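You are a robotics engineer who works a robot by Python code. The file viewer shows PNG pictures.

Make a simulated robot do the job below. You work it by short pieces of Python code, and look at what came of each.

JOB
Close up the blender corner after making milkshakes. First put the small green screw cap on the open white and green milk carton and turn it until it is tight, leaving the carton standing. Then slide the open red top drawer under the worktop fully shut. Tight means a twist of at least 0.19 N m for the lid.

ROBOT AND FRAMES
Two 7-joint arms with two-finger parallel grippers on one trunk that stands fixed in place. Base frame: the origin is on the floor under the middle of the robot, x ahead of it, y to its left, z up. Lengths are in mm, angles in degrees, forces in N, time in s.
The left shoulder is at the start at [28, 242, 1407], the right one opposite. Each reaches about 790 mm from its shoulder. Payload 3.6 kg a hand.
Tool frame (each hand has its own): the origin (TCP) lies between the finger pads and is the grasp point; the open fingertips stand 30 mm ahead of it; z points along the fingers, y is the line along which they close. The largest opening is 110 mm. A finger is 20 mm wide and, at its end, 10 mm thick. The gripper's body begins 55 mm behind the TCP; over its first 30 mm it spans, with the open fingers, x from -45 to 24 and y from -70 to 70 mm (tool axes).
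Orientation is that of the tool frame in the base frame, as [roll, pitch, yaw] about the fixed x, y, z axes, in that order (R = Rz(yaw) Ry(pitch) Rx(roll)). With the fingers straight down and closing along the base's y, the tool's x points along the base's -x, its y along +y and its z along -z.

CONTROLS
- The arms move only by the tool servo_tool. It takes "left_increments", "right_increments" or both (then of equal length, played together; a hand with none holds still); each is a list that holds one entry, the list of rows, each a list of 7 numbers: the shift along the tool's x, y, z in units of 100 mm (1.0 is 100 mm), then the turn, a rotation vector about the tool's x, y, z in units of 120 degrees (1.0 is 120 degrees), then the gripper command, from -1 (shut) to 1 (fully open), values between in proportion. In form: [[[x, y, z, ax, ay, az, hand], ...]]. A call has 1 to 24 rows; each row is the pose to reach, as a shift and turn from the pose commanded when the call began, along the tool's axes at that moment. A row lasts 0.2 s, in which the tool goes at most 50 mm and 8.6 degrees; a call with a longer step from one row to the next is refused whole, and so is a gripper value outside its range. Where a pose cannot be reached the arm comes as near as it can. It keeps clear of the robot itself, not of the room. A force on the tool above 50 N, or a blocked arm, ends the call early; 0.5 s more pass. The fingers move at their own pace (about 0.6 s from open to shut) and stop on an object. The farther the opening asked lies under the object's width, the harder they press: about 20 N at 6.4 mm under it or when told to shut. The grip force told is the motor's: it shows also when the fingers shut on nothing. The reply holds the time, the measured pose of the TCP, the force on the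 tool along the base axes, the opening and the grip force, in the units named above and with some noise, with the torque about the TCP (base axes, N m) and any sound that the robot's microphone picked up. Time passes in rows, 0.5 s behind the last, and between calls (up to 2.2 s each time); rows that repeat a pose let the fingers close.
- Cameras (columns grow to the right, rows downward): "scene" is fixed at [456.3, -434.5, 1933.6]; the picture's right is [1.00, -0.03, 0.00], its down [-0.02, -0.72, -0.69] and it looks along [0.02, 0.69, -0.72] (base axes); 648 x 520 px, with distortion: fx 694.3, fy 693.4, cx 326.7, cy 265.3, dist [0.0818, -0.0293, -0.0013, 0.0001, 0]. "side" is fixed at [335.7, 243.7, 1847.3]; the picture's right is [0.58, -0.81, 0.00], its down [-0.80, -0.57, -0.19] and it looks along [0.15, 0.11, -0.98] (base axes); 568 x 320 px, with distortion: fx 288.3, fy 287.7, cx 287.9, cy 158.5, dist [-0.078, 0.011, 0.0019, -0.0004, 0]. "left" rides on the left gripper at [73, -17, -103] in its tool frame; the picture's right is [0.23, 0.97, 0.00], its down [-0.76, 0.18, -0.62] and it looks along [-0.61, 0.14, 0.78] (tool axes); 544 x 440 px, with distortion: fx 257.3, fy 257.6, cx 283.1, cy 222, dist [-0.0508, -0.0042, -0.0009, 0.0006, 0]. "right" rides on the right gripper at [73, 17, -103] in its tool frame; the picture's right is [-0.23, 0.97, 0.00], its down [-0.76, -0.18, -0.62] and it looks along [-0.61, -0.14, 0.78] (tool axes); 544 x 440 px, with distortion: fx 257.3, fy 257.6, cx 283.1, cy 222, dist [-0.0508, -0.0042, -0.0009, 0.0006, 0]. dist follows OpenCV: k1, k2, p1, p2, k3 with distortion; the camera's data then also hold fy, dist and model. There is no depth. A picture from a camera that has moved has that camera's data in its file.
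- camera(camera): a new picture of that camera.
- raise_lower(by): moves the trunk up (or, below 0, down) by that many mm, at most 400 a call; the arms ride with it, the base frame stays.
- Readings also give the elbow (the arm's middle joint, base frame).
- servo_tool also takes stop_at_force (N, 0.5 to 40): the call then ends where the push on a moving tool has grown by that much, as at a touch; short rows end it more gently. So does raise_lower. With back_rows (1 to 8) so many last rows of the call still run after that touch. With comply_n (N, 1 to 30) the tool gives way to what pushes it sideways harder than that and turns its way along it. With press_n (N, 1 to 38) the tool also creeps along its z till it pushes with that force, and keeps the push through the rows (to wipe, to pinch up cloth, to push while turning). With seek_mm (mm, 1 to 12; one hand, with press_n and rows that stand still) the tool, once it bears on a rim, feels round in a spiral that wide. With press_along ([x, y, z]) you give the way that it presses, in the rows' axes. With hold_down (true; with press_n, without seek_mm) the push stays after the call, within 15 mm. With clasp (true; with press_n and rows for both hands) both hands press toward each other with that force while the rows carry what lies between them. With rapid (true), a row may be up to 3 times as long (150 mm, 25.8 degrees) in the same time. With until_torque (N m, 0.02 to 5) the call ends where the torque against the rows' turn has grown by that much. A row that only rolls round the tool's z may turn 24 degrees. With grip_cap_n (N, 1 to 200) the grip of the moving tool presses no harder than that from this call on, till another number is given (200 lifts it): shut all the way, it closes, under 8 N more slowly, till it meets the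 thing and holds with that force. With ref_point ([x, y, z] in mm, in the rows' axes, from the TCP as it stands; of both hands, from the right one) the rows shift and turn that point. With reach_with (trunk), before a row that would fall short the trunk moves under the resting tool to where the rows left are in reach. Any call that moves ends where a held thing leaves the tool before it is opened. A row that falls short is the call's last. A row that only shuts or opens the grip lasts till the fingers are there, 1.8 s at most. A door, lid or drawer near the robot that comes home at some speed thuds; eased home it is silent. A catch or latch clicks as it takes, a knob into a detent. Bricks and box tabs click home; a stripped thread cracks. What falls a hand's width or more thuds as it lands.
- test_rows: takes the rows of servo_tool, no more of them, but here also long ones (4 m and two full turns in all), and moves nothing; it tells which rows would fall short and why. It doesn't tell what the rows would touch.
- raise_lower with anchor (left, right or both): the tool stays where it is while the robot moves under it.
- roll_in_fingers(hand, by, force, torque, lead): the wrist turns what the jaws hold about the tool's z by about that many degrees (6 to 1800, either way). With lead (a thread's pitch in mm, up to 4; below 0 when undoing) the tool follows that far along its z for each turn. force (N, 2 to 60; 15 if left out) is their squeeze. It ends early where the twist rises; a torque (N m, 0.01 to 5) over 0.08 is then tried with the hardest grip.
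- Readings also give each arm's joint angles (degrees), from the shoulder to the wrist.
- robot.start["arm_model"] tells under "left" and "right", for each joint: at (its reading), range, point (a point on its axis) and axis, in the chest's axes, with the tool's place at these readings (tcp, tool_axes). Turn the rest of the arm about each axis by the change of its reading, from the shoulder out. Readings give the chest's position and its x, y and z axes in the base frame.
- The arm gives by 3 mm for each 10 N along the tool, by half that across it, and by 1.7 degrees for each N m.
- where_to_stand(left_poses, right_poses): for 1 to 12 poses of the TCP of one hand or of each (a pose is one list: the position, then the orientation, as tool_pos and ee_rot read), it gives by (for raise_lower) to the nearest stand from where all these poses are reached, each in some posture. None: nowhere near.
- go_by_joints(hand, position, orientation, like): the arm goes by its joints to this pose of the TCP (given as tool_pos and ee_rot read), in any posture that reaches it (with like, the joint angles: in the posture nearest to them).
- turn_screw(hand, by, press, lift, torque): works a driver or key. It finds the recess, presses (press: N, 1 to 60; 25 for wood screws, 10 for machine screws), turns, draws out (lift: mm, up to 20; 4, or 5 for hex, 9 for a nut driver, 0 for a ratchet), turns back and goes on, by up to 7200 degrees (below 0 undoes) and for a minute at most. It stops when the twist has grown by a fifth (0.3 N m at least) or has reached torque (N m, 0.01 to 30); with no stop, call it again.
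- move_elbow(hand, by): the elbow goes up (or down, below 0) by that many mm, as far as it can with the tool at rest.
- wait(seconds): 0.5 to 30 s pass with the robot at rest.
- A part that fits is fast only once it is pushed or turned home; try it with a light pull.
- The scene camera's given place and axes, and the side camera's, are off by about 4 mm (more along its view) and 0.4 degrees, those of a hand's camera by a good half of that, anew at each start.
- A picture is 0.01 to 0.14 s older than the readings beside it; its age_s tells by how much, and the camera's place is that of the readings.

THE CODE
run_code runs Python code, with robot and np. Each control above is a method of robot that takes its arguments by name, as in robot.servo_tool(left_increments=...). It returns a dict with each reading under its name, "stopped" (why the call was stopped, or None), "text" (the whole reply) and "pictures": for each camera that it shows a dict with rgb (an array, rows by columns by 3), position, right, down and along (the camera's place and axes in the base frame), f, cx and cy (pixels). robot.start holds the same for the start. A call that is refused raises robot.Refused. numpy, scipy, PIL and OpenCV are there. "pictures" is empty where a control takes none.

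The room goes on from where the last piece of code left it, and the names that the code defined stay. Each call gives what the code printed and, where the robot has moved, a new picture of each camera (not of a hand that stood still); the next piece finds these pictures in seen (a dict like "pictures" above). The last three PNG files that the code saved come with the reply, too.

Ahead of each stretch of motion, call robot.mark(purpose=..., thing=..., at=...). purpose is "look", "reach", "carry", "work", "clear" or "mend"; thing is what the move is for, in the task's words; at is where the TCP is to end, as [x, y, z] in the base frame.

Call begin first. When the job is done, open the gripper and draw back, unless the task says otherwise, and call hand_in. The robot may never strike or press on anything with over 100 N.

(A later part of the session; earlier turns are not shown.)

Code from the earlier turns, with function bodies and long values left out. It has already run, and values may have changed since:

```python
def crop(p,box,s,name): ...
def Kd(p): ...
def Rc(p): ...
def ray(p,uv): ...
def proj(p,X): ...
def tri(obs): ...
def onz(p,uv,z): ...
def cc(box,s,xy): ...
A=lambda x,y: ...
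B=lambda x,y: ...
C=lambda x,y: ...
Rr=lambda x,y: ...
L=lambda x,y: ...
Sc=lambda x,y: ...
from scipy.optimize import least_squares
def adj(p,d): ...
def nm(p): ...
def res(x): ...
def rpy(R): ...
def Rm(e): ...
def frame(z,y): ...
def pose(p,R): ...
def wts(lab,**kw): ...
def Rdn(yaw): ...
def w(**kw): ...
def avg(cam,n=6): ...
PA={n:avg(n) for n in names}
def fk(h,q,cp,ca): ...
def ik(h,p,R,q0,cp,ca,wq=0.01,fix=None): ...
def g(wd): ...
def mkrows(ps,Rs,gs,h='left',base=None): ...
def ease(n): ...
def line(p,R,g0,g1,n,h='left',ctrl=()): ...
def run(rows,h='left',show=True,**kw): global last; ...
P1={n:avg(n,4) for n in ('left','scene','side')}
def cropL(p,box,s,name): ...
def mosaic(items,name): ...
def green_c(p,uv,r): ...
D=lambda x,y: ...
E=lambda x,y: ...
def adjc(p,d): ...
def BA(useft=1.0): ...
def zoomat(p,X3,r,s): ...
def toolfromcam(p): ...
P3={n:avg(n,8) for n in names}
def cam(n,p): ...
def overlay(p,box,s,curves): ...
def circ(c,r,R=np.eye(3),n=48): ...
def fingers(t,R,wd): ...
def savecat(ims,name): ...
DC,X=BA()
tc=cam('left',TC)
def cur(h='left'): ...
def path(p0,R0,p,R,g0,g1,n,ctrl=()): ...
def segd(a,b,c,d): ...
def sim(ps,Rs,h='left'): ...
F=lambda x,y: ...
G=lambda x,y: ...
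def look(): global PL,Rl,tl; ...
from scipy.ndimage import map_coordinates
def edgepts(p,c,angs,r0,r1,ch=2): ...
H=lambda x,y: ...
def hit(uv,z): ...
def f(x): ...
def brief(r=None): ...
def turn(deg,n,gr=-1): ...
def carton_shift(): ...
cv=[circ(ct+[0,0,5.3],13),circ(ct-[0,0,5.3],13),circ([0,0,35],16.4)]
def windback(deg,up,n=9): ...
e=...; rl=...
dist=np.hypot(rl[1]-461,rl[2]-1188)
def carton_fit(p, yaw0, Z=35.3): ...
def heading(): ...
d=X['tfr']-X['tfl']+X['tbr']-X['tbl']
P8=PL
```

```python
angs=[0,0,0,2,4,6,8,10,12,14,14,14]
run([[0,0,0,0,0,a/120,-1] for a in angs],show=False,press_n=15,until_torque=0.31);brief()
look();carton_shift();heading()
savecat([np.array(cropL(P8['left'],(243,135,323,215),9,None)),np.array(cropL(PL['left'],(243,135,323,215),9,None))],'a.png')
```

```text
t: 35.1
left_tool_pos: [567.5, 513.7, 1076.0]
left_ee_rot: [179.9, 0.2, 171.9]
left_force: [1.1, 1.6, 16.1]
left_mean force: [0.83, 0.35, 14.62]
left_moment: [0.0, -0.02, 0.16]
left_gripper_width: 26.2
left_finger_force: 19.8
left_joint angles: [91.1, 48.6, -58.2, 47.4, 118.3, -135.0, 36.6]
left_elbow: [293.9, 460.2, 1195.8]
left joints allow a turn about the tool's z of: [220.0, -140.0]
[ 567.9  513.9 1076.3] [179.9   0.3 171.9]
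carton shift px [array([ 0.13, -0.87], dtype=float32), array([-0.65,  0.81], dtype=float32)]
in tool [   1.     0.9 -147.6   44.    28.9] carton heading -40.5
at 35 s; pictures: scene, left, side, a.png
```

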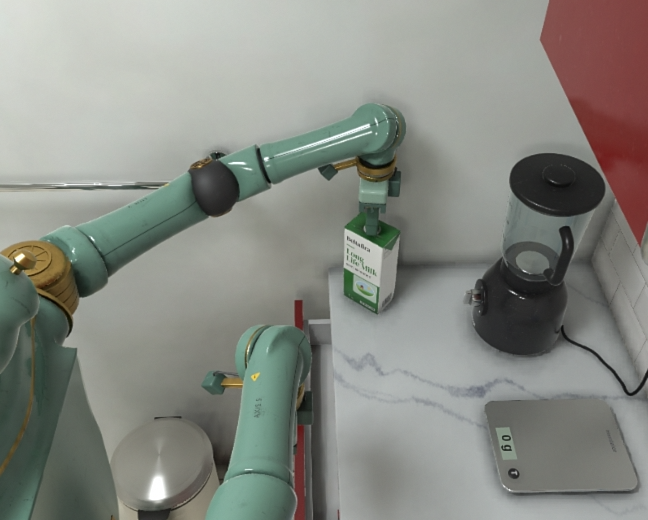

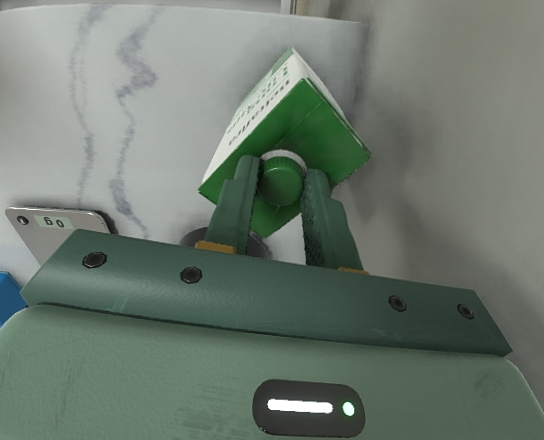

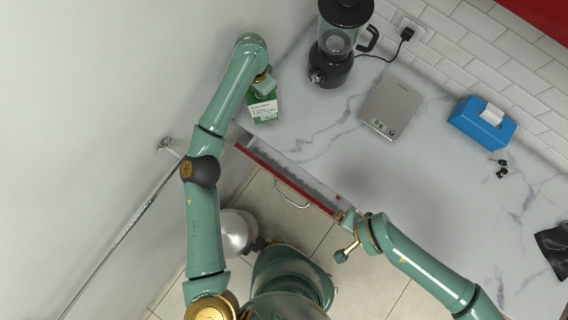

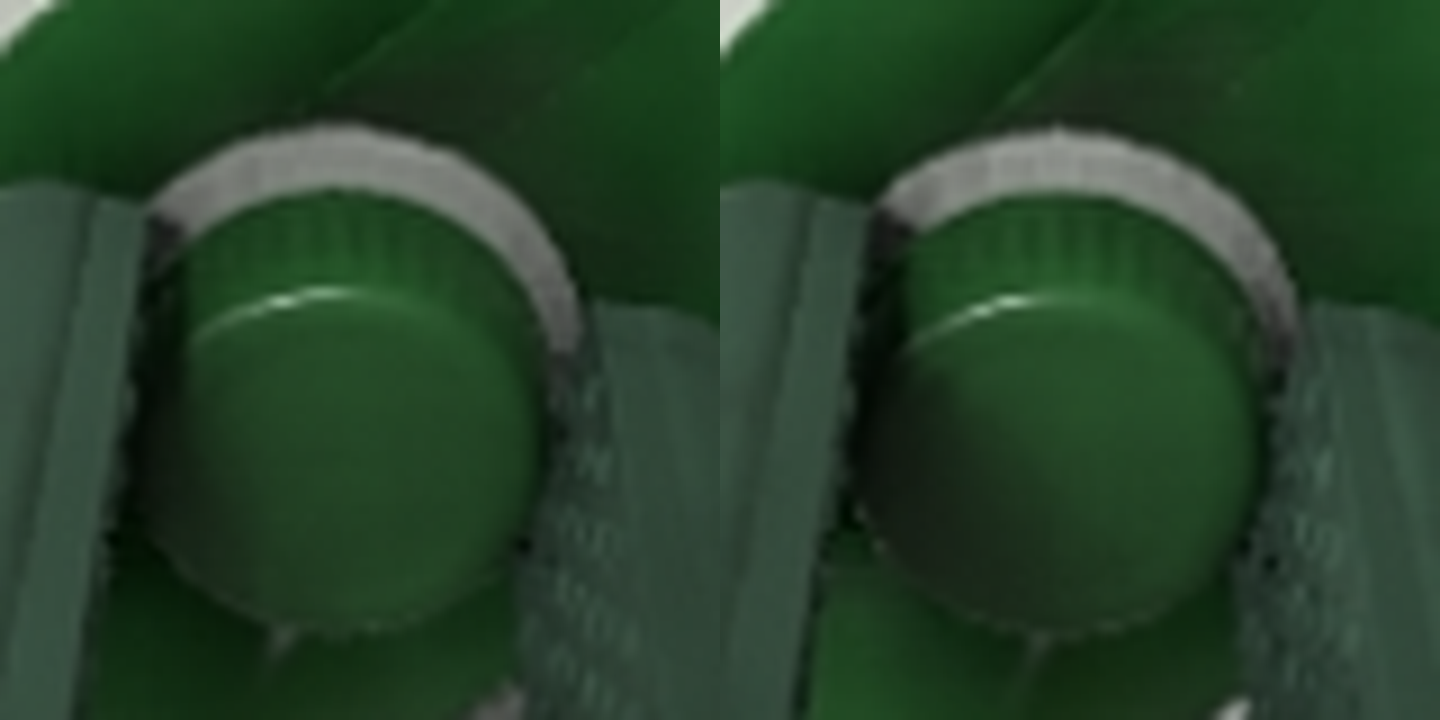

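```python
P9=PL
angs=[0,0,2,4,6,8,10,12]
run([[0,0,0,0,0,a/120,-1] for a in angs],show=False,press_n=25,until_torque=0.22);brief()
look();carton_shift();heading()
savecat([np.array(cropL(P9['left'],(243,135,323,215),9,None)),np.array(cropL(PL['left'],(243,135,323,215),9,None))],'a.png')
```

```text
t: 37.9
left_tool_pos: [566.5, 512.7, 1072.0]
left_ee_rot: [179.4, 0.5, 159.7]
left_force: [-0.1, 1.1, 17.6]
left_moment: [-0.06, -0.06, 0.09]
left_gripper_width: 26.9
left_finger_force: 20.1
left_joint angles: [89.4, 48.8, -56.2, 48.6, 116.8, -134.7, 24.6]
left_elbow: [291.7, 456.9, 1187.0]
left joints allow a turn about the tool's z of: [200.0, -150.0]
[ 566.3  512.1 1070.4] [179.5   0.4 159.6]
carton shift px [array([ 0.1 , -0.74], dtype=float32), array([-0.73,  0.97], dtype=float32)]
in tool [  -1.     1.  -158.6   44.    29.8] carton heading -41.8
at 38 s; pictures: scene, left, side, a.png
```

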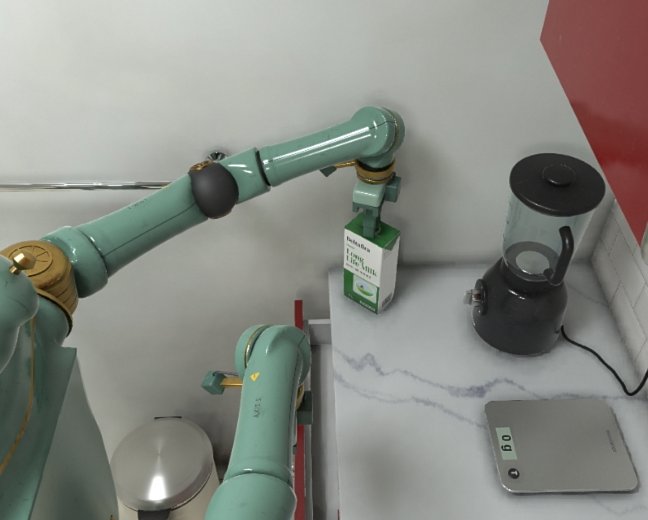

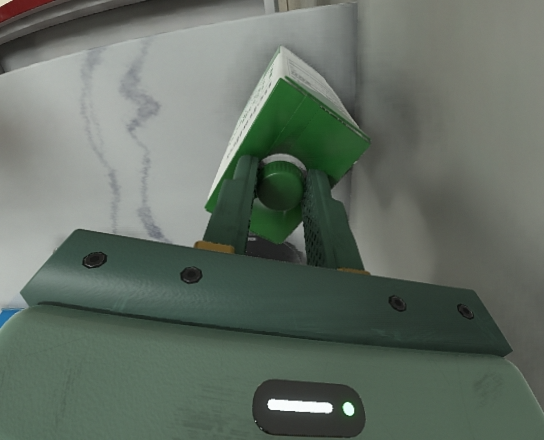

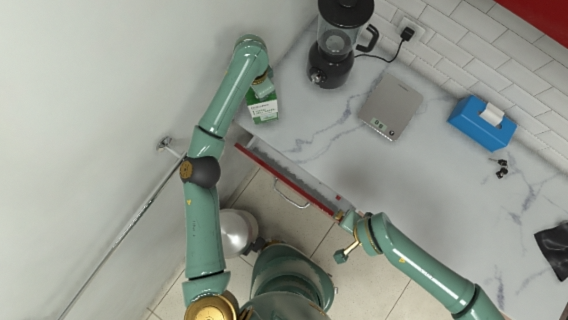

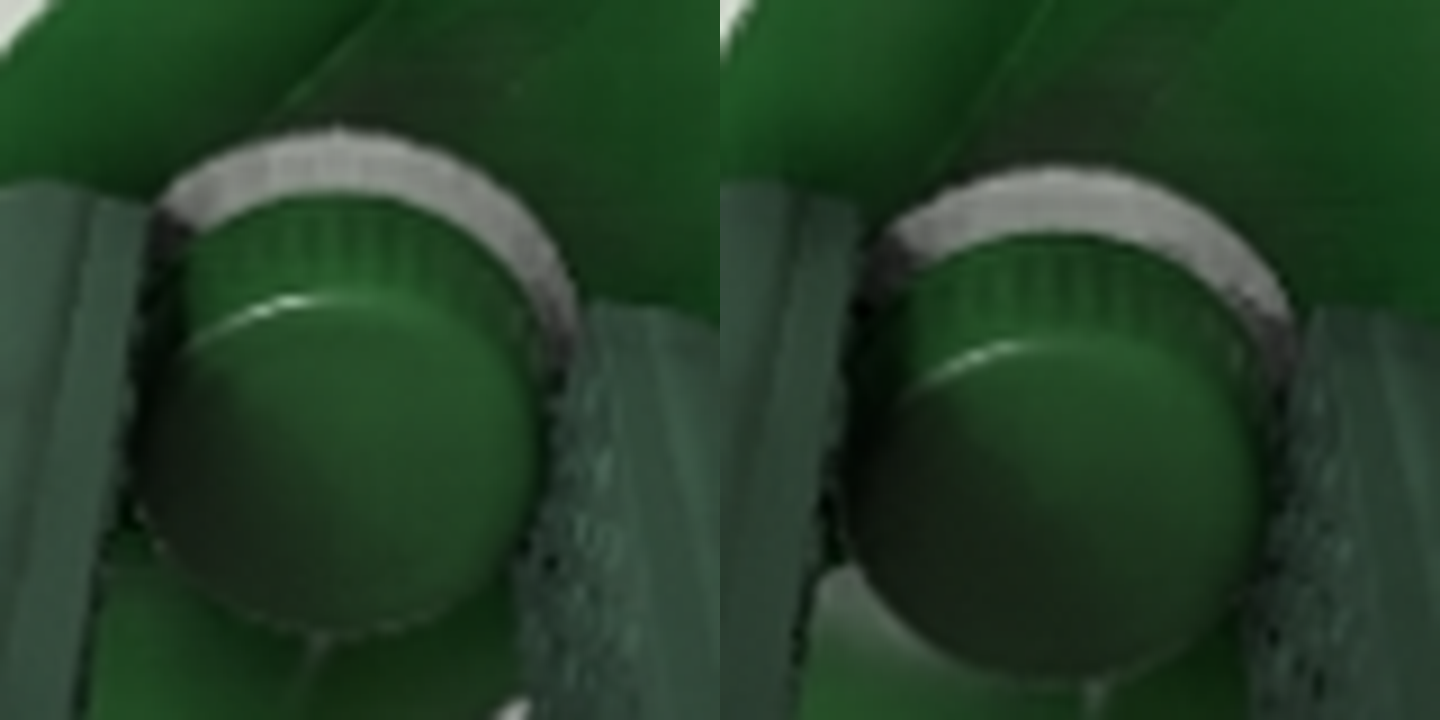

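```python
PC=np.array([562,275.])
def rhold(az,pit):
    a,b=np.radians([az,pit]);return frame([np.cos(a)*np.cos(b),np.sin(a)*np.cos(b),-np.sin(b)],[-np.sin(a),np.cos(a),0])
for az,pit in((50,30),):
    RH=rhold(az,pit);u=np.array([np.cos(np.radians(az)),np.sin(np.radians(az)),0])
    tgt=np.r_[PC,965]-10*u;pre=tgt-85*RH[:,2]
    pr,Rr0=cur('right')
    ps,Rs,gs=path(pr,Rr0,pre,RH,1,1,16)
    p2,R2_,g2=path(pre,RH,tgt,RH,1,1,6)
    print(RH.round(2));sim(ps+p2,Rs+R2_,'right')
    print(robot.test_rows(right_increments=[mkrows(ps+p2,Rs+R2_,gs+g2,'right')])['text'])
```

```text
[[-0.32 -0.77  0.56]
 [-0.38  0.64  0.66]
 [-0.87 -0.   -0.5 ]]
[ 407.   73. 1060.] [ 116.   -0. -101.   91. -101.   93. -121.] 0.0 elbow [ 364. -213. 1297.] wrist [ 402.   70. 1250.] rail 479
[ 412.   79. 1058.] [ 116.   -0. -101.   92. -103.   91. -121.] 0.0 elbow [ 364. -211. 1296.] wrist [ 399.   72. 1247.] rail 476
[ 417.   87. 1055.] [ 115.   -1. -102.   92. -105.   89. -120.] 0.0 elbow [ 364. -209. 1294.] wrist [ 395.   74. 1243.] rail 472
[ 424.   96. 1051.] [ 115.   -1. -102.   93. -108.   85. -120.] 0.0 elbow [ 365. -206. 1292.] wrist [ 391.   77. 1238.] rail 468
[ 431.  106. 1048.] [ 114.   -2. -102.   93. -112.   82. -119.] 0.0 elbow [ 365. -204. 1289.] wrist [ 387.   79. 1230.] rail 464
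[ 439.  117. 1043.] [ 114.   -2. -103.   94. -116.   78. -119.] 0.0 elbow [ 366. -202. 1285.] wrist [ 383.   80. 1221.] rail 460
[ 448.  128. 1039.] [ 113.   -3. -104.   94. -121.   74. -118.] 0.0 elbow [ 367. -200. 1279.] wrist [ 380.   81. 1210.] rail 457
[ 456.  140. 1035.] [ 112.   -3. -105.   95. -126.   70. -116.] 0.0 elbow [ 369. -198. 1273.] wrist [ 379.   82. 1198.] rail 455
[ 465.  152. 1030.] [ 110.   -3. -106.   94. -131.   66. -115.] 0.0 elbow [ 370. -196. 1264.] wrist [ 378.   82. 1185.] rail 453
[ 473.  163. 1026.] [ 108.   -4. -107.   94. -137.   62. -114.] 0.0 elbow [ 372. -194. 1255.] wrist [ 380.   83. 1170.] rail 452
[ 481.  174. 1022.] [ 106.   -4. -108.   93. -143.   58. -113.] 0.0 elbow [ 373. -193. 1244.] wrist [ 382.   83. 1156.] rail 452
[ 489.  184. 1018.] [ 104.   -4. -108.   92. -149.   55. -112.] 0.0 elbow [ 374. -192. 1232.] wrist [ 386.   83. 1142.] rail 452
[ 495.  193. 1014.] [ 102.   -4. -109.   90. -154.   52. -111.] 0.0 elbow [ 375. -191. 1221.] wrist [ 391.   83. 1129.] rail 453
[ 501.  201. 1011.] [ 100.   -5. -109.   88. -159.   49. -110.] 0.0 elbow [ 375. -190. 1210.] wrist [ 395.   84. 1118.] rail 454
[ 505.  207. 1009.] [  98.   -5. -109.   87. -163.   46. -110.] 0.0 elbow [ 375. -189. 1200.] wrist [ 399.   84. 1109.] rail 455
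[ 508.  211. 1008.] [  99.   -5. -110.   85. -164.   43. -108.] 2.0 elbow [ 374. -186. 1200.] wrist [ 404.   85. 1104.] rail 456
[ 513.  217. 1003.] [  98.   -7. -110.   83. -164.   42. -108.] 0.7 elbow [ 373. -180. 1195.] wrist [ 408.   91. 1099.] rail 452
[522. 227. 995.] [  96.   -9. -110.   78. -163.   40. -109.] 0.0 elbow [ 370. -168. 1187.] wrist [ 416.  101. 1090.] rail 445
[532. 239. 986.] [  94.  -12. -111.   72. -161.   37. -110.] 0.0 elbow [ 365. -153. 1179.] wrist [ 426.  113. 1081.] rail 437
[542. 251. 977.] [  93.  -15. -112.   65. -158.   33. -111.] 0.0 elbow [ 359. -136. 1170.] wrist [ 436.  125. 1072.] rail 430
[551. 261. 970.] [  91.  -18. -113.   58. -154.   29. -113.] 0.0 elbow [ 352. -121. 1163.] wrist [ 445.  135. 1065.] rail 425
[556. 267. 965.] [  90.  -20. -113.   54. -152.   27. -115.] 0.0 elbow [ 347. -111. 1159.] wrist [ 450.  141. 1060.] rail 422
every row is in reach
at 38 s; pictures: scene, side
```

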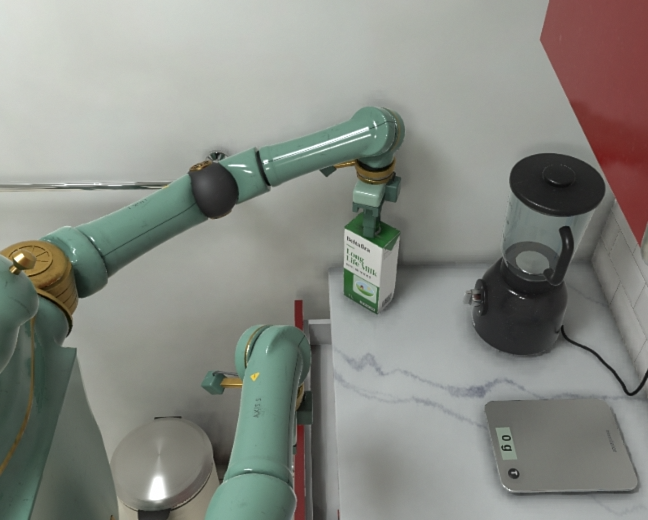

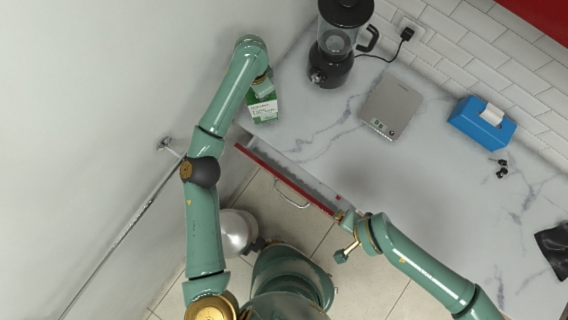

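```python
robot.mark(purpose="mend",thing="regrip the green screw cap after the fingers slid",at=[567.7,513.7,1075])
rows=[[0,0,-.03,0,0,0,-1],[0,0,-.06,0,0,0,-1],[0,0,-.08,0,0,0,g(37)]]+[[0,0,-.10,0,0,float(-50*s/120),g(37)] for s in ease(5)]
run(rows,show=False);brief()
look();carton_shift();heading()
cv=[circ([0,0,29.5],13),circ([0,0,18.9],13),circ([0,0,31],16.4)]
savecat([overlay(tc,(233,120,333,220),8,cv),np.array(cropL(PL['scene'],(345,195,400,245),14,None))],'a.png')
```

```text
t: 39.9
left_tool_pos: [567.5, 513.6, 1071.0]
left_ee_rot: [179.7, 0.0, -150.3]
left_force: [0.2, -0.4, -0.3]
left_moment: [0.01, -0.02, 0.0]
left_gripper_width: 37.4
left_finger_force: 0.1
left_joint angles: [92.8, 49.6, -63.7, 48.0, 120.1, -131.9, 73.2]
left_elbow: [289.9, 460.9, 1199.0]
left joints allow a turn about the tool's z of: [260.0, -100.0]
[ 568.5  513.7 1071.8] [ 179.8    0.2 -150.4]
carton shift px [array([ 0.14, -0.88], dtype=float32), array([-0.71,  0.9 ], dtype=float32)]
in tool [  -1.4   -1.4 -109.6   47.    28.3] carton heading -40.8
at 40 s; pictures: scene, left, side, a.png
```

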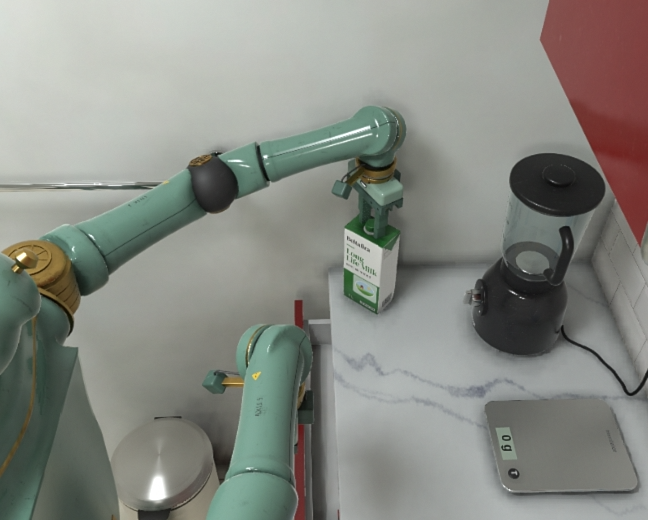

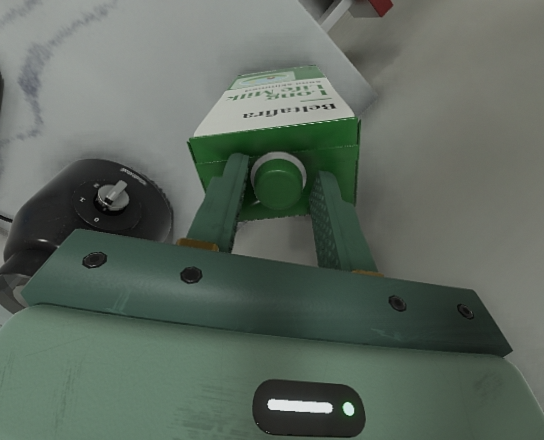

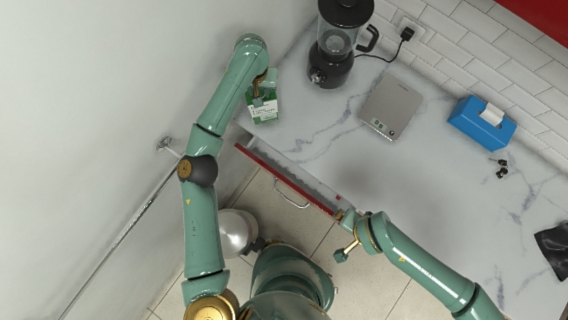

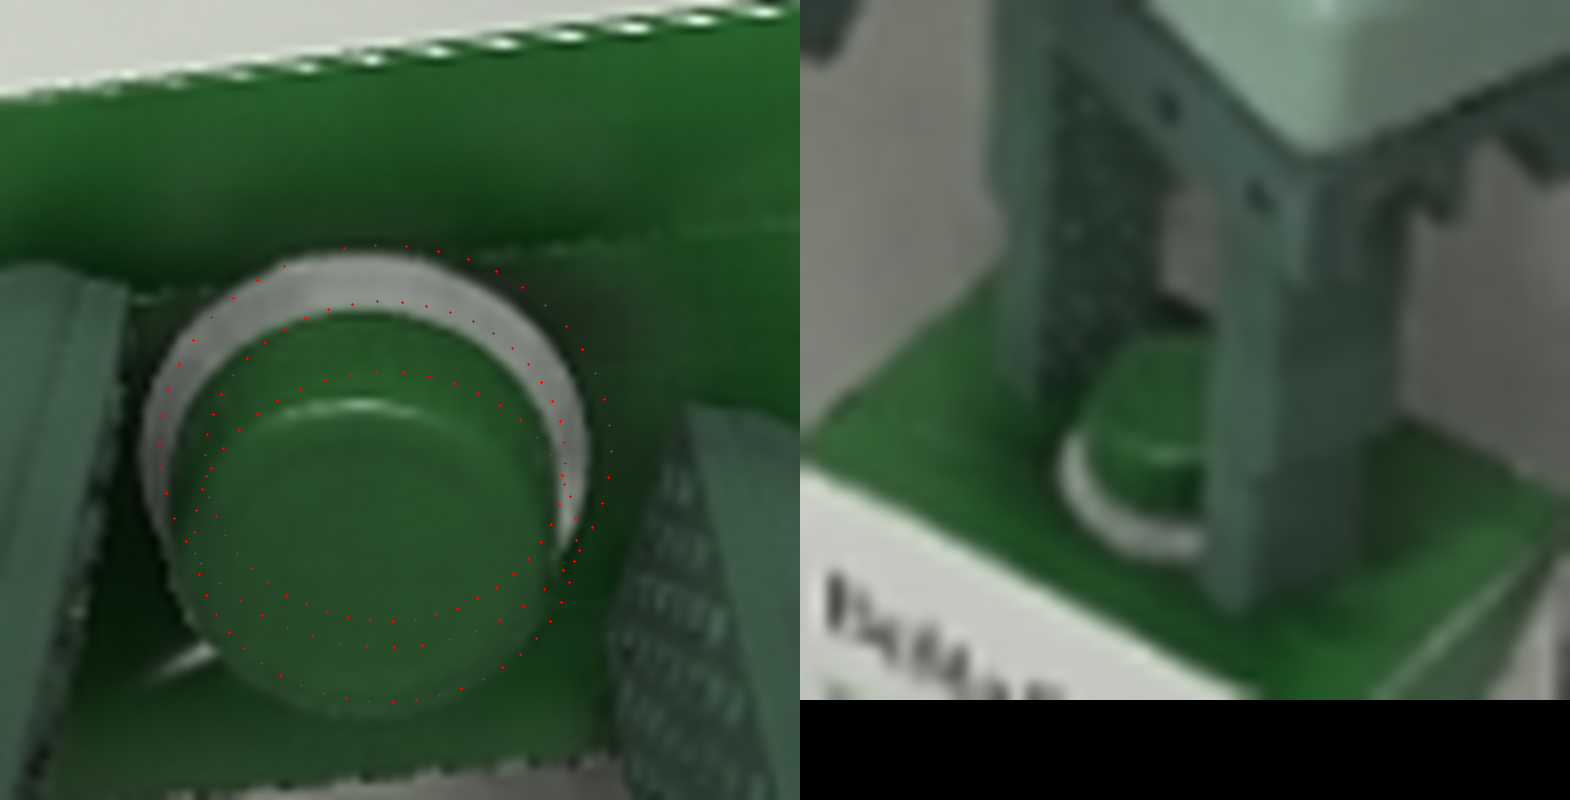

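```python
d=[.010,-.017,-.038,0,0,0]
run([d+[g(34)],d+[g(29)],d+[-1],d+[-1]],show=False);brief()
robot.mark(purpose="carry",thing="milk carton to where the right hand can hold it",at=[562,275,1075])
run([[0,0,-z/100,0,0,0,-1] for z in(2,5,9,13,16,18,18)],show=False);brief()
look();heading()
savecat([overlay(tc,(233,120,333,220),8,cv),np.array(cropL(PL['scene'],(325,185,425,325),6,None))],'a.png')
```

```text
t: 41.0
left_tool_pos: [567.9, 513.2, 1075.5]
left_ee_rot: [179.8, 0.0, -150.6]
left_force: [1.8, -0.8, 0.7]
left_mean force: [0.18, 0.23, -0.13]
left_moment: [-0.01, -0.05, 0.02]
left_gripper_width: 26.4
left_finger_force: 19.9
left_joint angles: [93.2, 49.5, -63.8, 48.0, 120.6, -132.6, 73.5]
left_elbow: [289.5, 459.6, 1201.9]
left joints allow a turn about the tool's z of: [260.0, -100.0]
t: 43.2
left_tool_pos: [566.6, 511.1, 1092.8]
left_ee_rot: [179.7, -0.1, -150.7]
left_force: [-1.1, -0.5, -8.2]
left_moment: [0.02, 0.02, -0.01]
left_gripper_width: 26.4
left_finger_force: 19.9
left_joint angles: [95.5, 49.2, -64.4, 47.7, 123.0, -135.9, 75.8]
left_elbow: [289.6, 459.5, 1211.4]
left joints allow a turn about the tool's z of: [260.0, -100.0]
[ 567.3  510.9 1091.9] [ 179.7   -0.  -150.8]
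in tool [  -0.4   -0.7 -109.2   45.8   28.3] carton heading -41.6
at 43 s; pictures: scene, left, side, a.png
```

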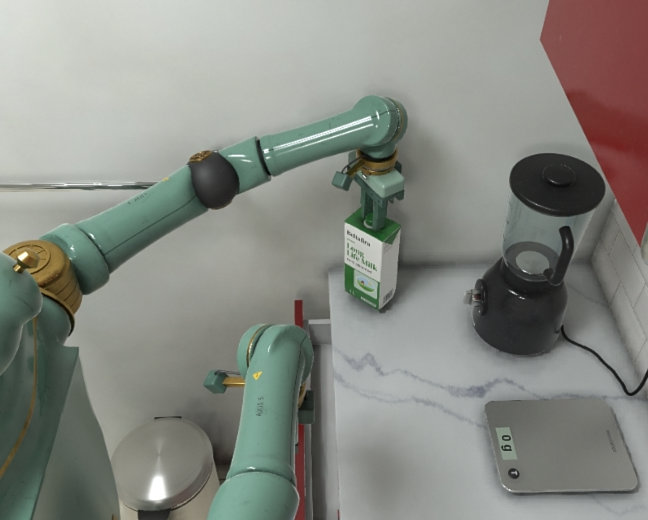

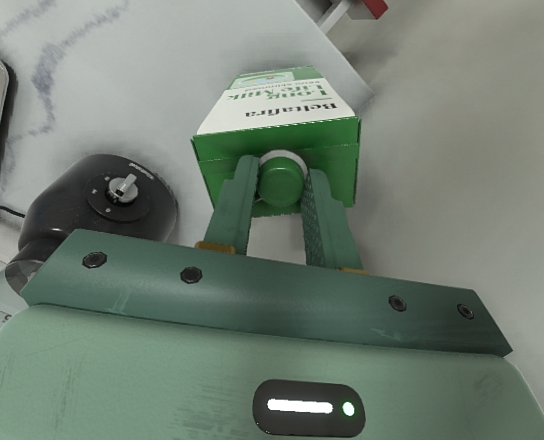

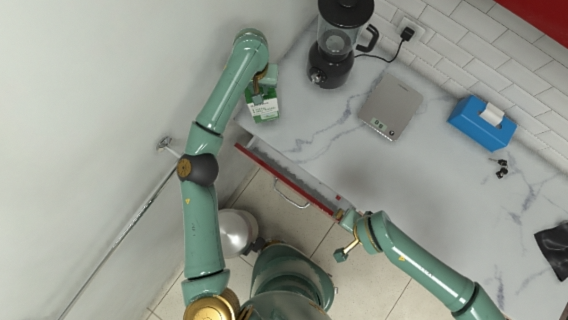

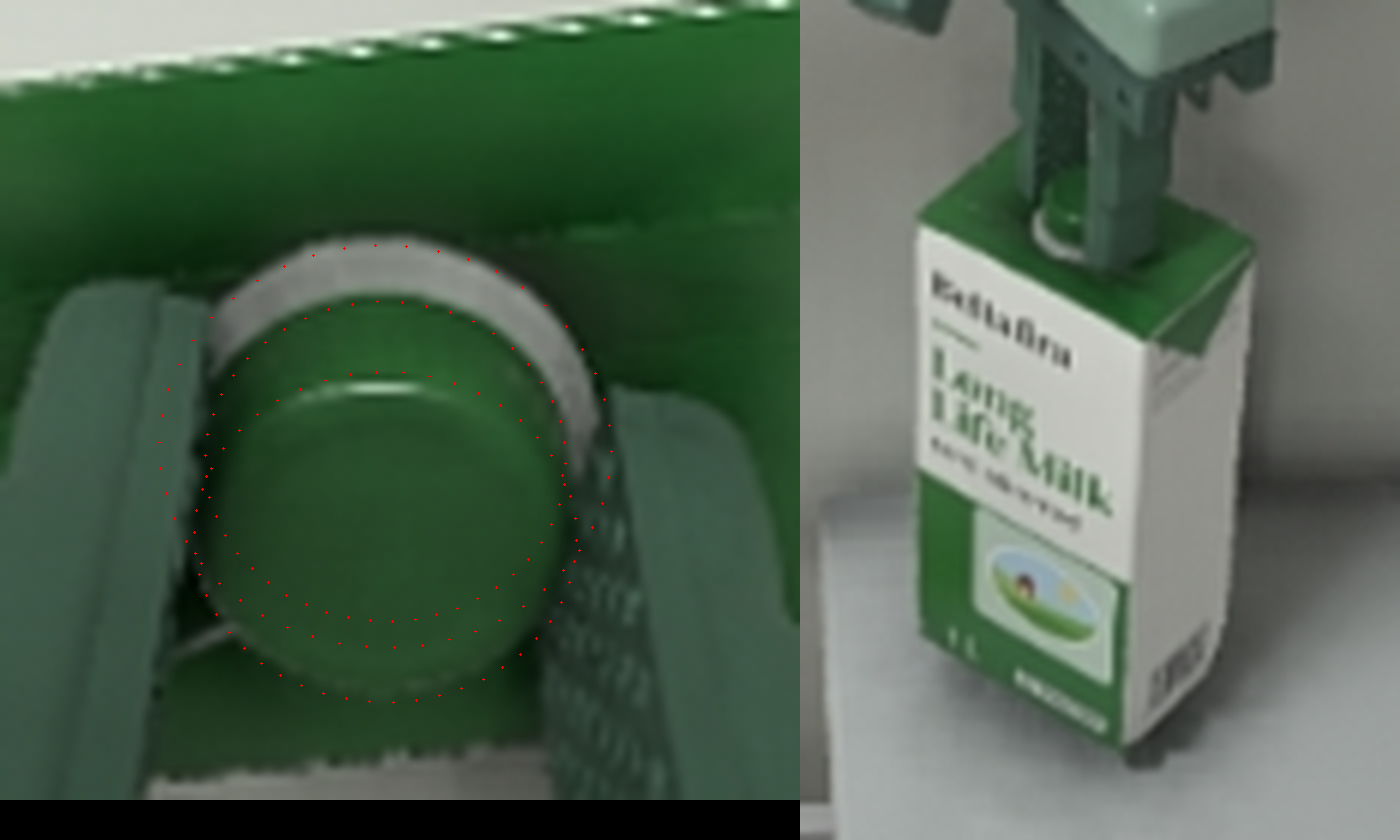

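```python
az,pit=40,33
RH=rhold(az,pit);u=np.array([np.cos(np.radians(az)),np.sin(np.radians(az)),0])
tgt=np.r_[PC,960]-12*u;pre=tgt-90*RH[:,2]
pr,Rr0=cur('right');N=20
psr,Rsr,gsr=path(pr,Rr0,pre,RH,1,1,N)
pl0=(cur()[0]+tl)/2;Rl0=cur()[1]
psl,Rsl,gsl=path(pl0,Rl0,np.r_[PC,1075.5],Rdn(21),-1,-1,N,ctrl=[[566,440,1093],[562,285,1093],[562,275,1093]])
sim(psl[1::2],Rsl[1::2]);sim(psr[1::3],Rsr[1::3],'right')
rl_=mkrows(psl,Rsl,gsl,base=(pl0,Rl0));rr_=mkrows(psr,Rsr,gsr,'right')
t=robot.test_rows(left_increments=[rl_],right_increments=[rr_]);print(t['text'])
if 'every row is in reach' in t['text']:
    last=robot.servo_tool(left_increments=[rl_],right_increments=[rr_]);print(last['text'])
    look();heading()
```

```text
[ 567.  495. 1092.] [  95.   50.  -65.   52.  125. -136.   79.] 0.0 elbow [ 290.  463. 1207.] wrist [ 567.  494. 1282.] rail 88
[ 566.  465. 1093.] [  95.   50.  -67.   58.  128. -136.   85.] 0.0 elbow [ 288.  465. 1206.] wrist [ 567.  464. 1283.] rail 86
[ 565.  423. 1093.] [  95.   50.  -69.   66.  131. -136.   92.] 0.0 elbow [ 290.  463. 1206.] wrist [ 566.  423. 1283.] rail 87
[ 564.  377. 1093.] [  96.   48.  -71.   71.  133. -135.   99.] 0.0 elbow [ 297.  455. 1207.] wrist [ 565.  376. 1283.] rail 94
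[ 563.  335. 1092.] [  96.   45.  -73.   75.  134. -134.  104.] 0.0 elbow [ 306.  444. 1208.] wrist [ 564.  334. 1282.] rail 103
[ 563.  304. 1090.] [  96.   43.  -74.   77.  135. -133.  107.] 0.0 elbow [ 315.  434. 1208.] wrist [ 563.  303. 1280.] rail 112
[ 562.  285. 1087.] [  96.   41.  -74.   78.  134. -132.  108.] 0.0 elbow [ 320.  427. 1207.] wrist [ 562.  285. 1277.] rail 118
[ 562.  277. 1083.] [  96.   41.  -74.   79.  134. -131.  107.] 0.0 elbow [ 322.  424. 1205.] wrist [ 562.  277. 1273.] rail 120
[ 562.  275. 1079.] [  95.   41.  -74.   79.  133. -131.  107.] 0.0 elbow [ 323.  423. 1202.] wrist [ 562.  275. 1269.] rail 119
[ 562.  275. 1076.] [  94.   41.  -73.   79.  132. -131.  106.] 0.0 elbow [ 323.  423. 1199.] wrist [ 562.  275. 1265.] rail 118
[ 412.   77. 1059.] [ 116.   -1. -102.   91. -102.   92. -121.] 0.0 elbow [ 365. -210. 1297.] wrist [ 403.   73. 1249.] rail 476
[ 424.   97. 1052.] [ 115.   -2. -102.   92. -108.   87. -119.] 0.0 elbow [ 365. -200. 1294.] wrist [ 391.   83. 1238.] rail 462
[ 440.  124. 1042.] [ 114.   -5. -104.   93. -117.   79. -116.] 0.0 elbow [ 365. -188. 1288.] wrist [ 378.   93. 1219.] rail 447
[ 457.  154. 1032.] [ 112.   -7. -106.   93. -129.   72. -112.] 0.0 elbow [ 365. -176. 1276.] wrist [ 369.  101. 1192.] rail 434
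[ 473.  182. 1022.] [ 109.   -9. -109.   91. -143.   65. -108.] 0.0 elbow [ 366. -164. 1258.] wrist [ 366.  108. 1160.] rail 425
[ 487.  205. 1014.] [ 106.  -11. -112.   88. -155.   60. -104.] 0.0 elbow [ 367. -156. 1238.] wrist [ 369.  113. 1131.] rail 420
[ 495.  219. 1009.] [ 103.  -12. -113.   86. -163.   57. -102.] 0.0 elbow [ 367. -151. 1223.] wrist [ 373.  116. 1113.] rail 419
every row is in reach
t: 48.1
left_tool_pos: [564.8, 275.3, 1076.6]
left_ee_rot: [-179.7, 0.0, -158.4]
left_force: [-0.3, -0.4, -7.8]
left_moment: [0.04, 0.0, 0.0]
left_gripper_width: 26.4
left_finger_force: 19.9
left_joint angles: [94.5, 40.5, -73.3, 79.1, 132.4, -130.6, 106.7]
left_elbow: [322.2, 423.7, 1197.5]
right_tool_pos: [494.0, 218.1, 1011.0]
right_ee_rot: [-179.9, 56.7, -139.9]
right_force: [-0.2, 0.6, -1.1]
right_moment: [-0.04, -0.02, 0.0]
right_gripper_width: 110.0
right_finger_force: 0.0
right_joint angles: [105.5, -12.6, -114.6, 86.3, -161.7, 55.9, -99.1]
right_elbow: [364.2, -148.0, 1234.1]
left joints allow a turn about the tool's z of: [300.0, -100.0]
right joints allow a turn about the tool's z of: [280.0, -100.0]
trunk travel left (down, up): [-320.0, 443.0]
chest position: [48.0, 0.2, 1207.4]
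chest axes: [[0.9914, -0.0001, -0.1312], [0.0, 1.0, -0.0005], [0.1312, 0.0005, 0.9914]]
[ 563.   275.5 1076.2] [-1.797e+02  1.000e-01 -1.584e+02]
in tool [  -0.3   -0.3 -107.9   45.8   28.3] carton heading -50.4
at 48 s; pictures: scene, right, left, side
```

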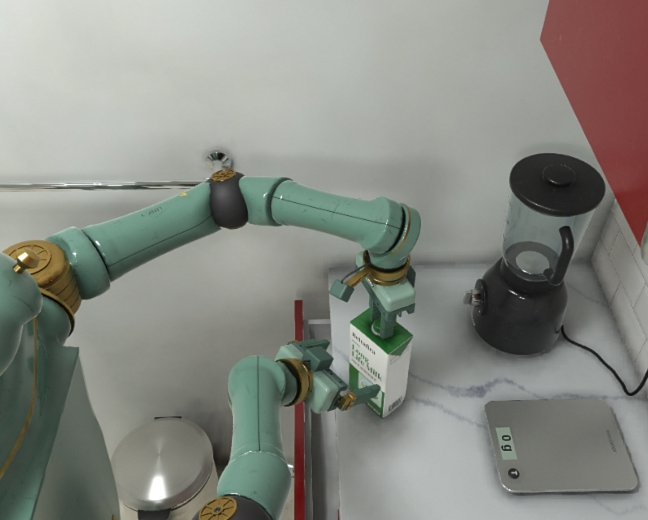

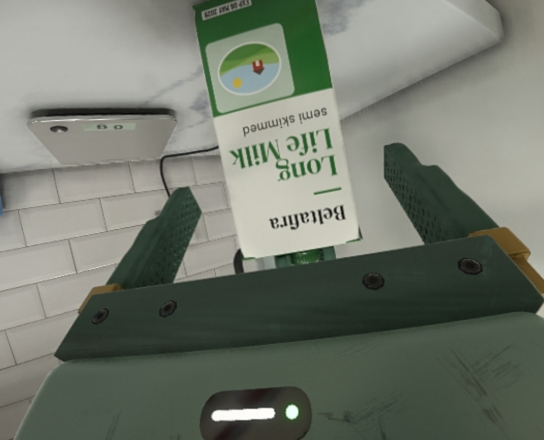

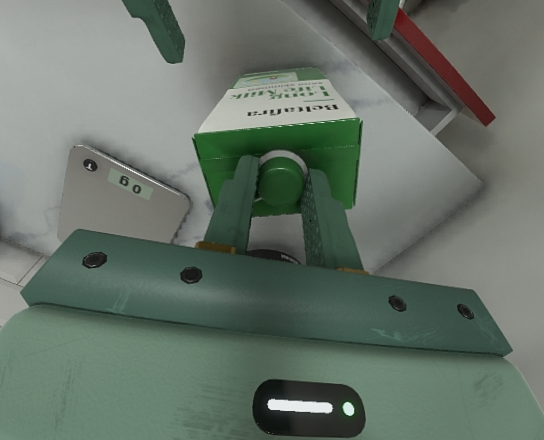

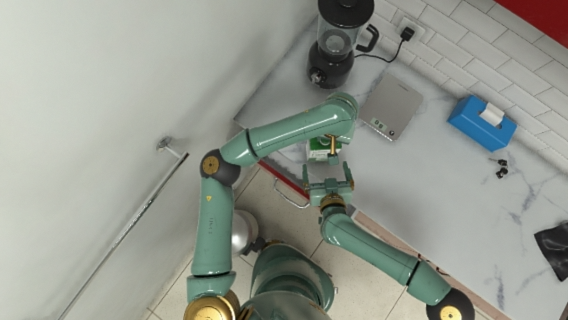

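```python
pr,Rr1=cur('right');rc=cam('right',seen['right'])
cen=np.r_[(cur()[0][:2]+tl[:2])/2,960];v=np.array([-u[1],u[0],0])
def onplane(p,uv,n,q):
    o,w_=ray(p,uv);return o+w_*((q-o)@n)/(w_@n)
ed=[onplane(rc,uv,u,cen-28.3*u) for uv in((215,118),(335,93))]
print([(e-pr)@v for e in ed],(cen-pr)@v)
lat=(np.mean([(e-pr)@v for e in ed])+(cen-pr)@v)/2
tgt=cen-12*u;tgt+=v*(lat-(tgt-pr)@v);print(tgt)
assert abs(lat)<4
psr,Rsr,gsr=path(pr,Rr1,tgt,RH,1,1,8)
rl_=[[0,0,float(.04*s),0,0,0,-1] for s in ease(6)]+[[0,0,.04,0,0,0,-1]]*2
robot.mark(purpose="reach",thing="milk carton, to hold it",at=[float(x) for x in tgt])
last=robot.servo_tool(left_increments=[rl_],right_increments=[mkrows(psr,Rsr,gsr,'right')]);print(last['text'])
```

```text
[np.float64(-46.50013996554522), np.float64(40.99411555912752)] -1.0082244476330637
[555.2493854  267.03936383 960.        ]
t: 50.2
left_tool_pos: [562.7, 273.4, 1075.8]
left_ee_rot: [-179.7, 0.2, -158.9]
left_force: [0.9, -0.4, -0.3]
left_moment: [0.0, -0.09, -0.03]
left_gripper_width: 26.4
left_finger_force: 20.3
left_joint angles: [94.3, 40.5, -73.3, 79.2, 132.2, -130.5, 106.2]
left_elbow: [322.2, 423.7, 1197.5]
right_tool_pos: [553.9, 266.7, 960.4]
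right_ee_rot: [180.0, 57.5, -139.9]
right_force: [0.2, 0.5, -0.3]
right_moment: [0.02, -0.05, -0.02]
right_gripper_width: 110.0
right_finger_force: 0.0
right_joint angles: [91.2, -23.5, -114.5, 53.5, -154.2, 39.9, -110.6]
right_elbow: [337.4, -93.9, 1161.9]
left joints allow a turn about the tool's z of: [300.0, -100.0]
right joints allow a turn about the tool's z of: [300.0, -60.0]
trunk travel left (down, up): [-320.0, 443.0]
chest position: [47.3, 0.5, 1208.5]
chest axes: [[0.9915, 0.0, -0.1302], [0.0, 1.0, -0.0002], [0.1302, 0.0002, 0.9915]]
at 50 s; pictures: scene, right, side
```

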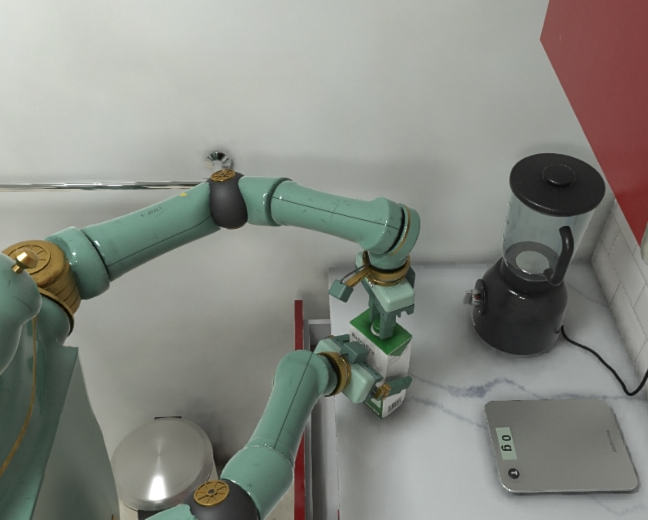

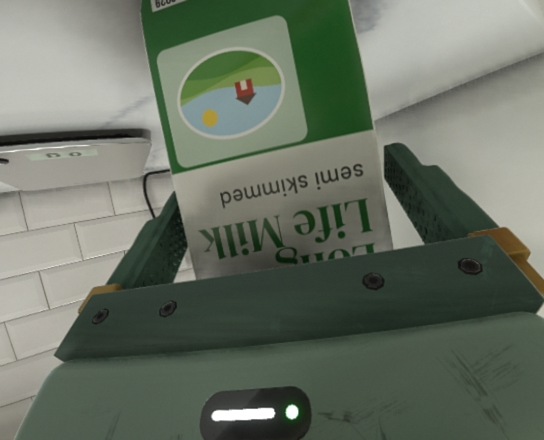

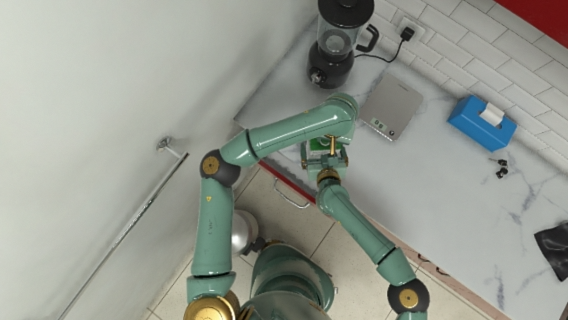

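```python
pr,_=cur('right');rc=cam('right',seen['right'])
ed=[onplane(rc,uv,u,cen-28.3*u) for uv in((171,175),(375,130))];lat=np.mean([(e-pr)@v for e in ed]);print([(e-pr)@v for e in ed])
d=[0,float(np.clip(lat,-2,2))/100,0,0,0,0]
run([d+[g(102)],d+[g(95)],d+[g(90)],d+[-1],d+[-1]],h='right',grip_cap_n=14)
look();heading();P10=PL
robot.mark(purpose="work",thing="turn the green screw cap tight on the held milk carton",at=[563,274.5,1075.5])
run([[0,0,0,0,0,a/120,-1] for a in (2,4,6,8,10,12)],until_torque=0.33)
look();heading()
savecat([np.array(cropL(P10['left'],(243,135,323,215),9,None)),np.array(cropL(PL['left'],(243,135,323,215),9,None))],'a.png')
```

```text
[np.float64(-46.636985698864926), np.float64(44.51494151713324)]
t: 51.8
left_tool_pos: [562.8, 273.4, 1075.7]
left_ee_rot: [-179.7, 0.1, -158.9]
left_force: [1.1, -0.2, -1.7]
left_mean force: [1.01, -0.45, -0.18]
left_moment: [0.01, -0.03, -0.01]
left_gripper_width: 26.4
left_finger_force: 20.0
left_joint angles: [94.4, 40.6, -73.3, 79.2, 132.3, -130.6, 106.2]
left_elbow: [322.2, 423.7, 1197.5]
right_tool_pos: [553.6, 266.1, 960.3]
right_ee_rot: [179.9, 57.3, -140.2]
right_force: [0.8, -1.5, -0.1]
right_mean force: [0.67, -0.32, -0.22]
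right_moment: [0.03, -0.01, 0.01]
right_gripper_width: 89.3
right_finger_force: 12.3
right_joint angles: [91.2, -23.7, -114.6, 52.9, -153.5, 39.7, -111.1]
right_elbow: [339.2, -90.8, 1164.6]
right joints allow a turn about the tool's z of: [300.0, -60.0]
trunk travel left (down, up): [-320.0, 443.0]
chest position: [47.6, 0.5, 1208.4]
chest axes: [[0.9915, 0.0, -0.1305], [0.0, 1.0, -0.0002], [0.1305, 0.0002, 0.9915]]
[ 562.4  274.  1075.8] [-179.8    0.  -159.1]
in tool [  -0.2   -0.3 -107.8   45.4   28.3] carton heading -51.3
t: 53.0
left_tool_pos: [562.4, 275.3, 1076.2]
left_ee_rot: [-179.8, -0.1, -162.6]
left_force: [-0.5, 0.0, -6.3]
left_moment: [0.02, 0.0, 0.02]
left_gripper_width: 26.4
left_finger_force: 20.2
left_joint angles: [94.1, 40.5, -72.7, 79.2, 132.5, -131.3, 102.8]
left_elbow: [323.6, 425.4, 1199.6]
right_tool_pos: [553.6, 267.0, 960.1]
right_ee_rot: [179.8, 57.0, -140.6]
right_force: [-0.7, 0.2, -0.1]
right_moment: [0.01, 0.05, 0.0]
right_gripper_width: 89.3
right_finger_force: 12.0
right_joint angles: [91.3, -24.0, -114.6, 52.8, -153.3, 40.4, -111.0]
right_elbow: [338.6, -91.0, 1161.9]
left joints allow a turn about the tool's z of: [290.0, -100.0]
trunk travel left (down, up): [-321.0, 443.0]
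chest position: [47.8, 0.9, 1208.3]
chest axes: [[0.9914, 0.0, -0.1308], [-0.0001, 1.0, -0.0005], [0.1308, 0.0005, 0.9914]]
stopped in row 3 (left hand): the torque grew by the amount asked; the commanded pose is now the measured one
[ 562.8  275.4 1075.7] [-179.8    0.  -162.8]
in tool [  -0.3   -0.3 -111.    45.4   28.3] carton heading -51.8
at 53 s; pictures: scene, right, left, side, a.png
```

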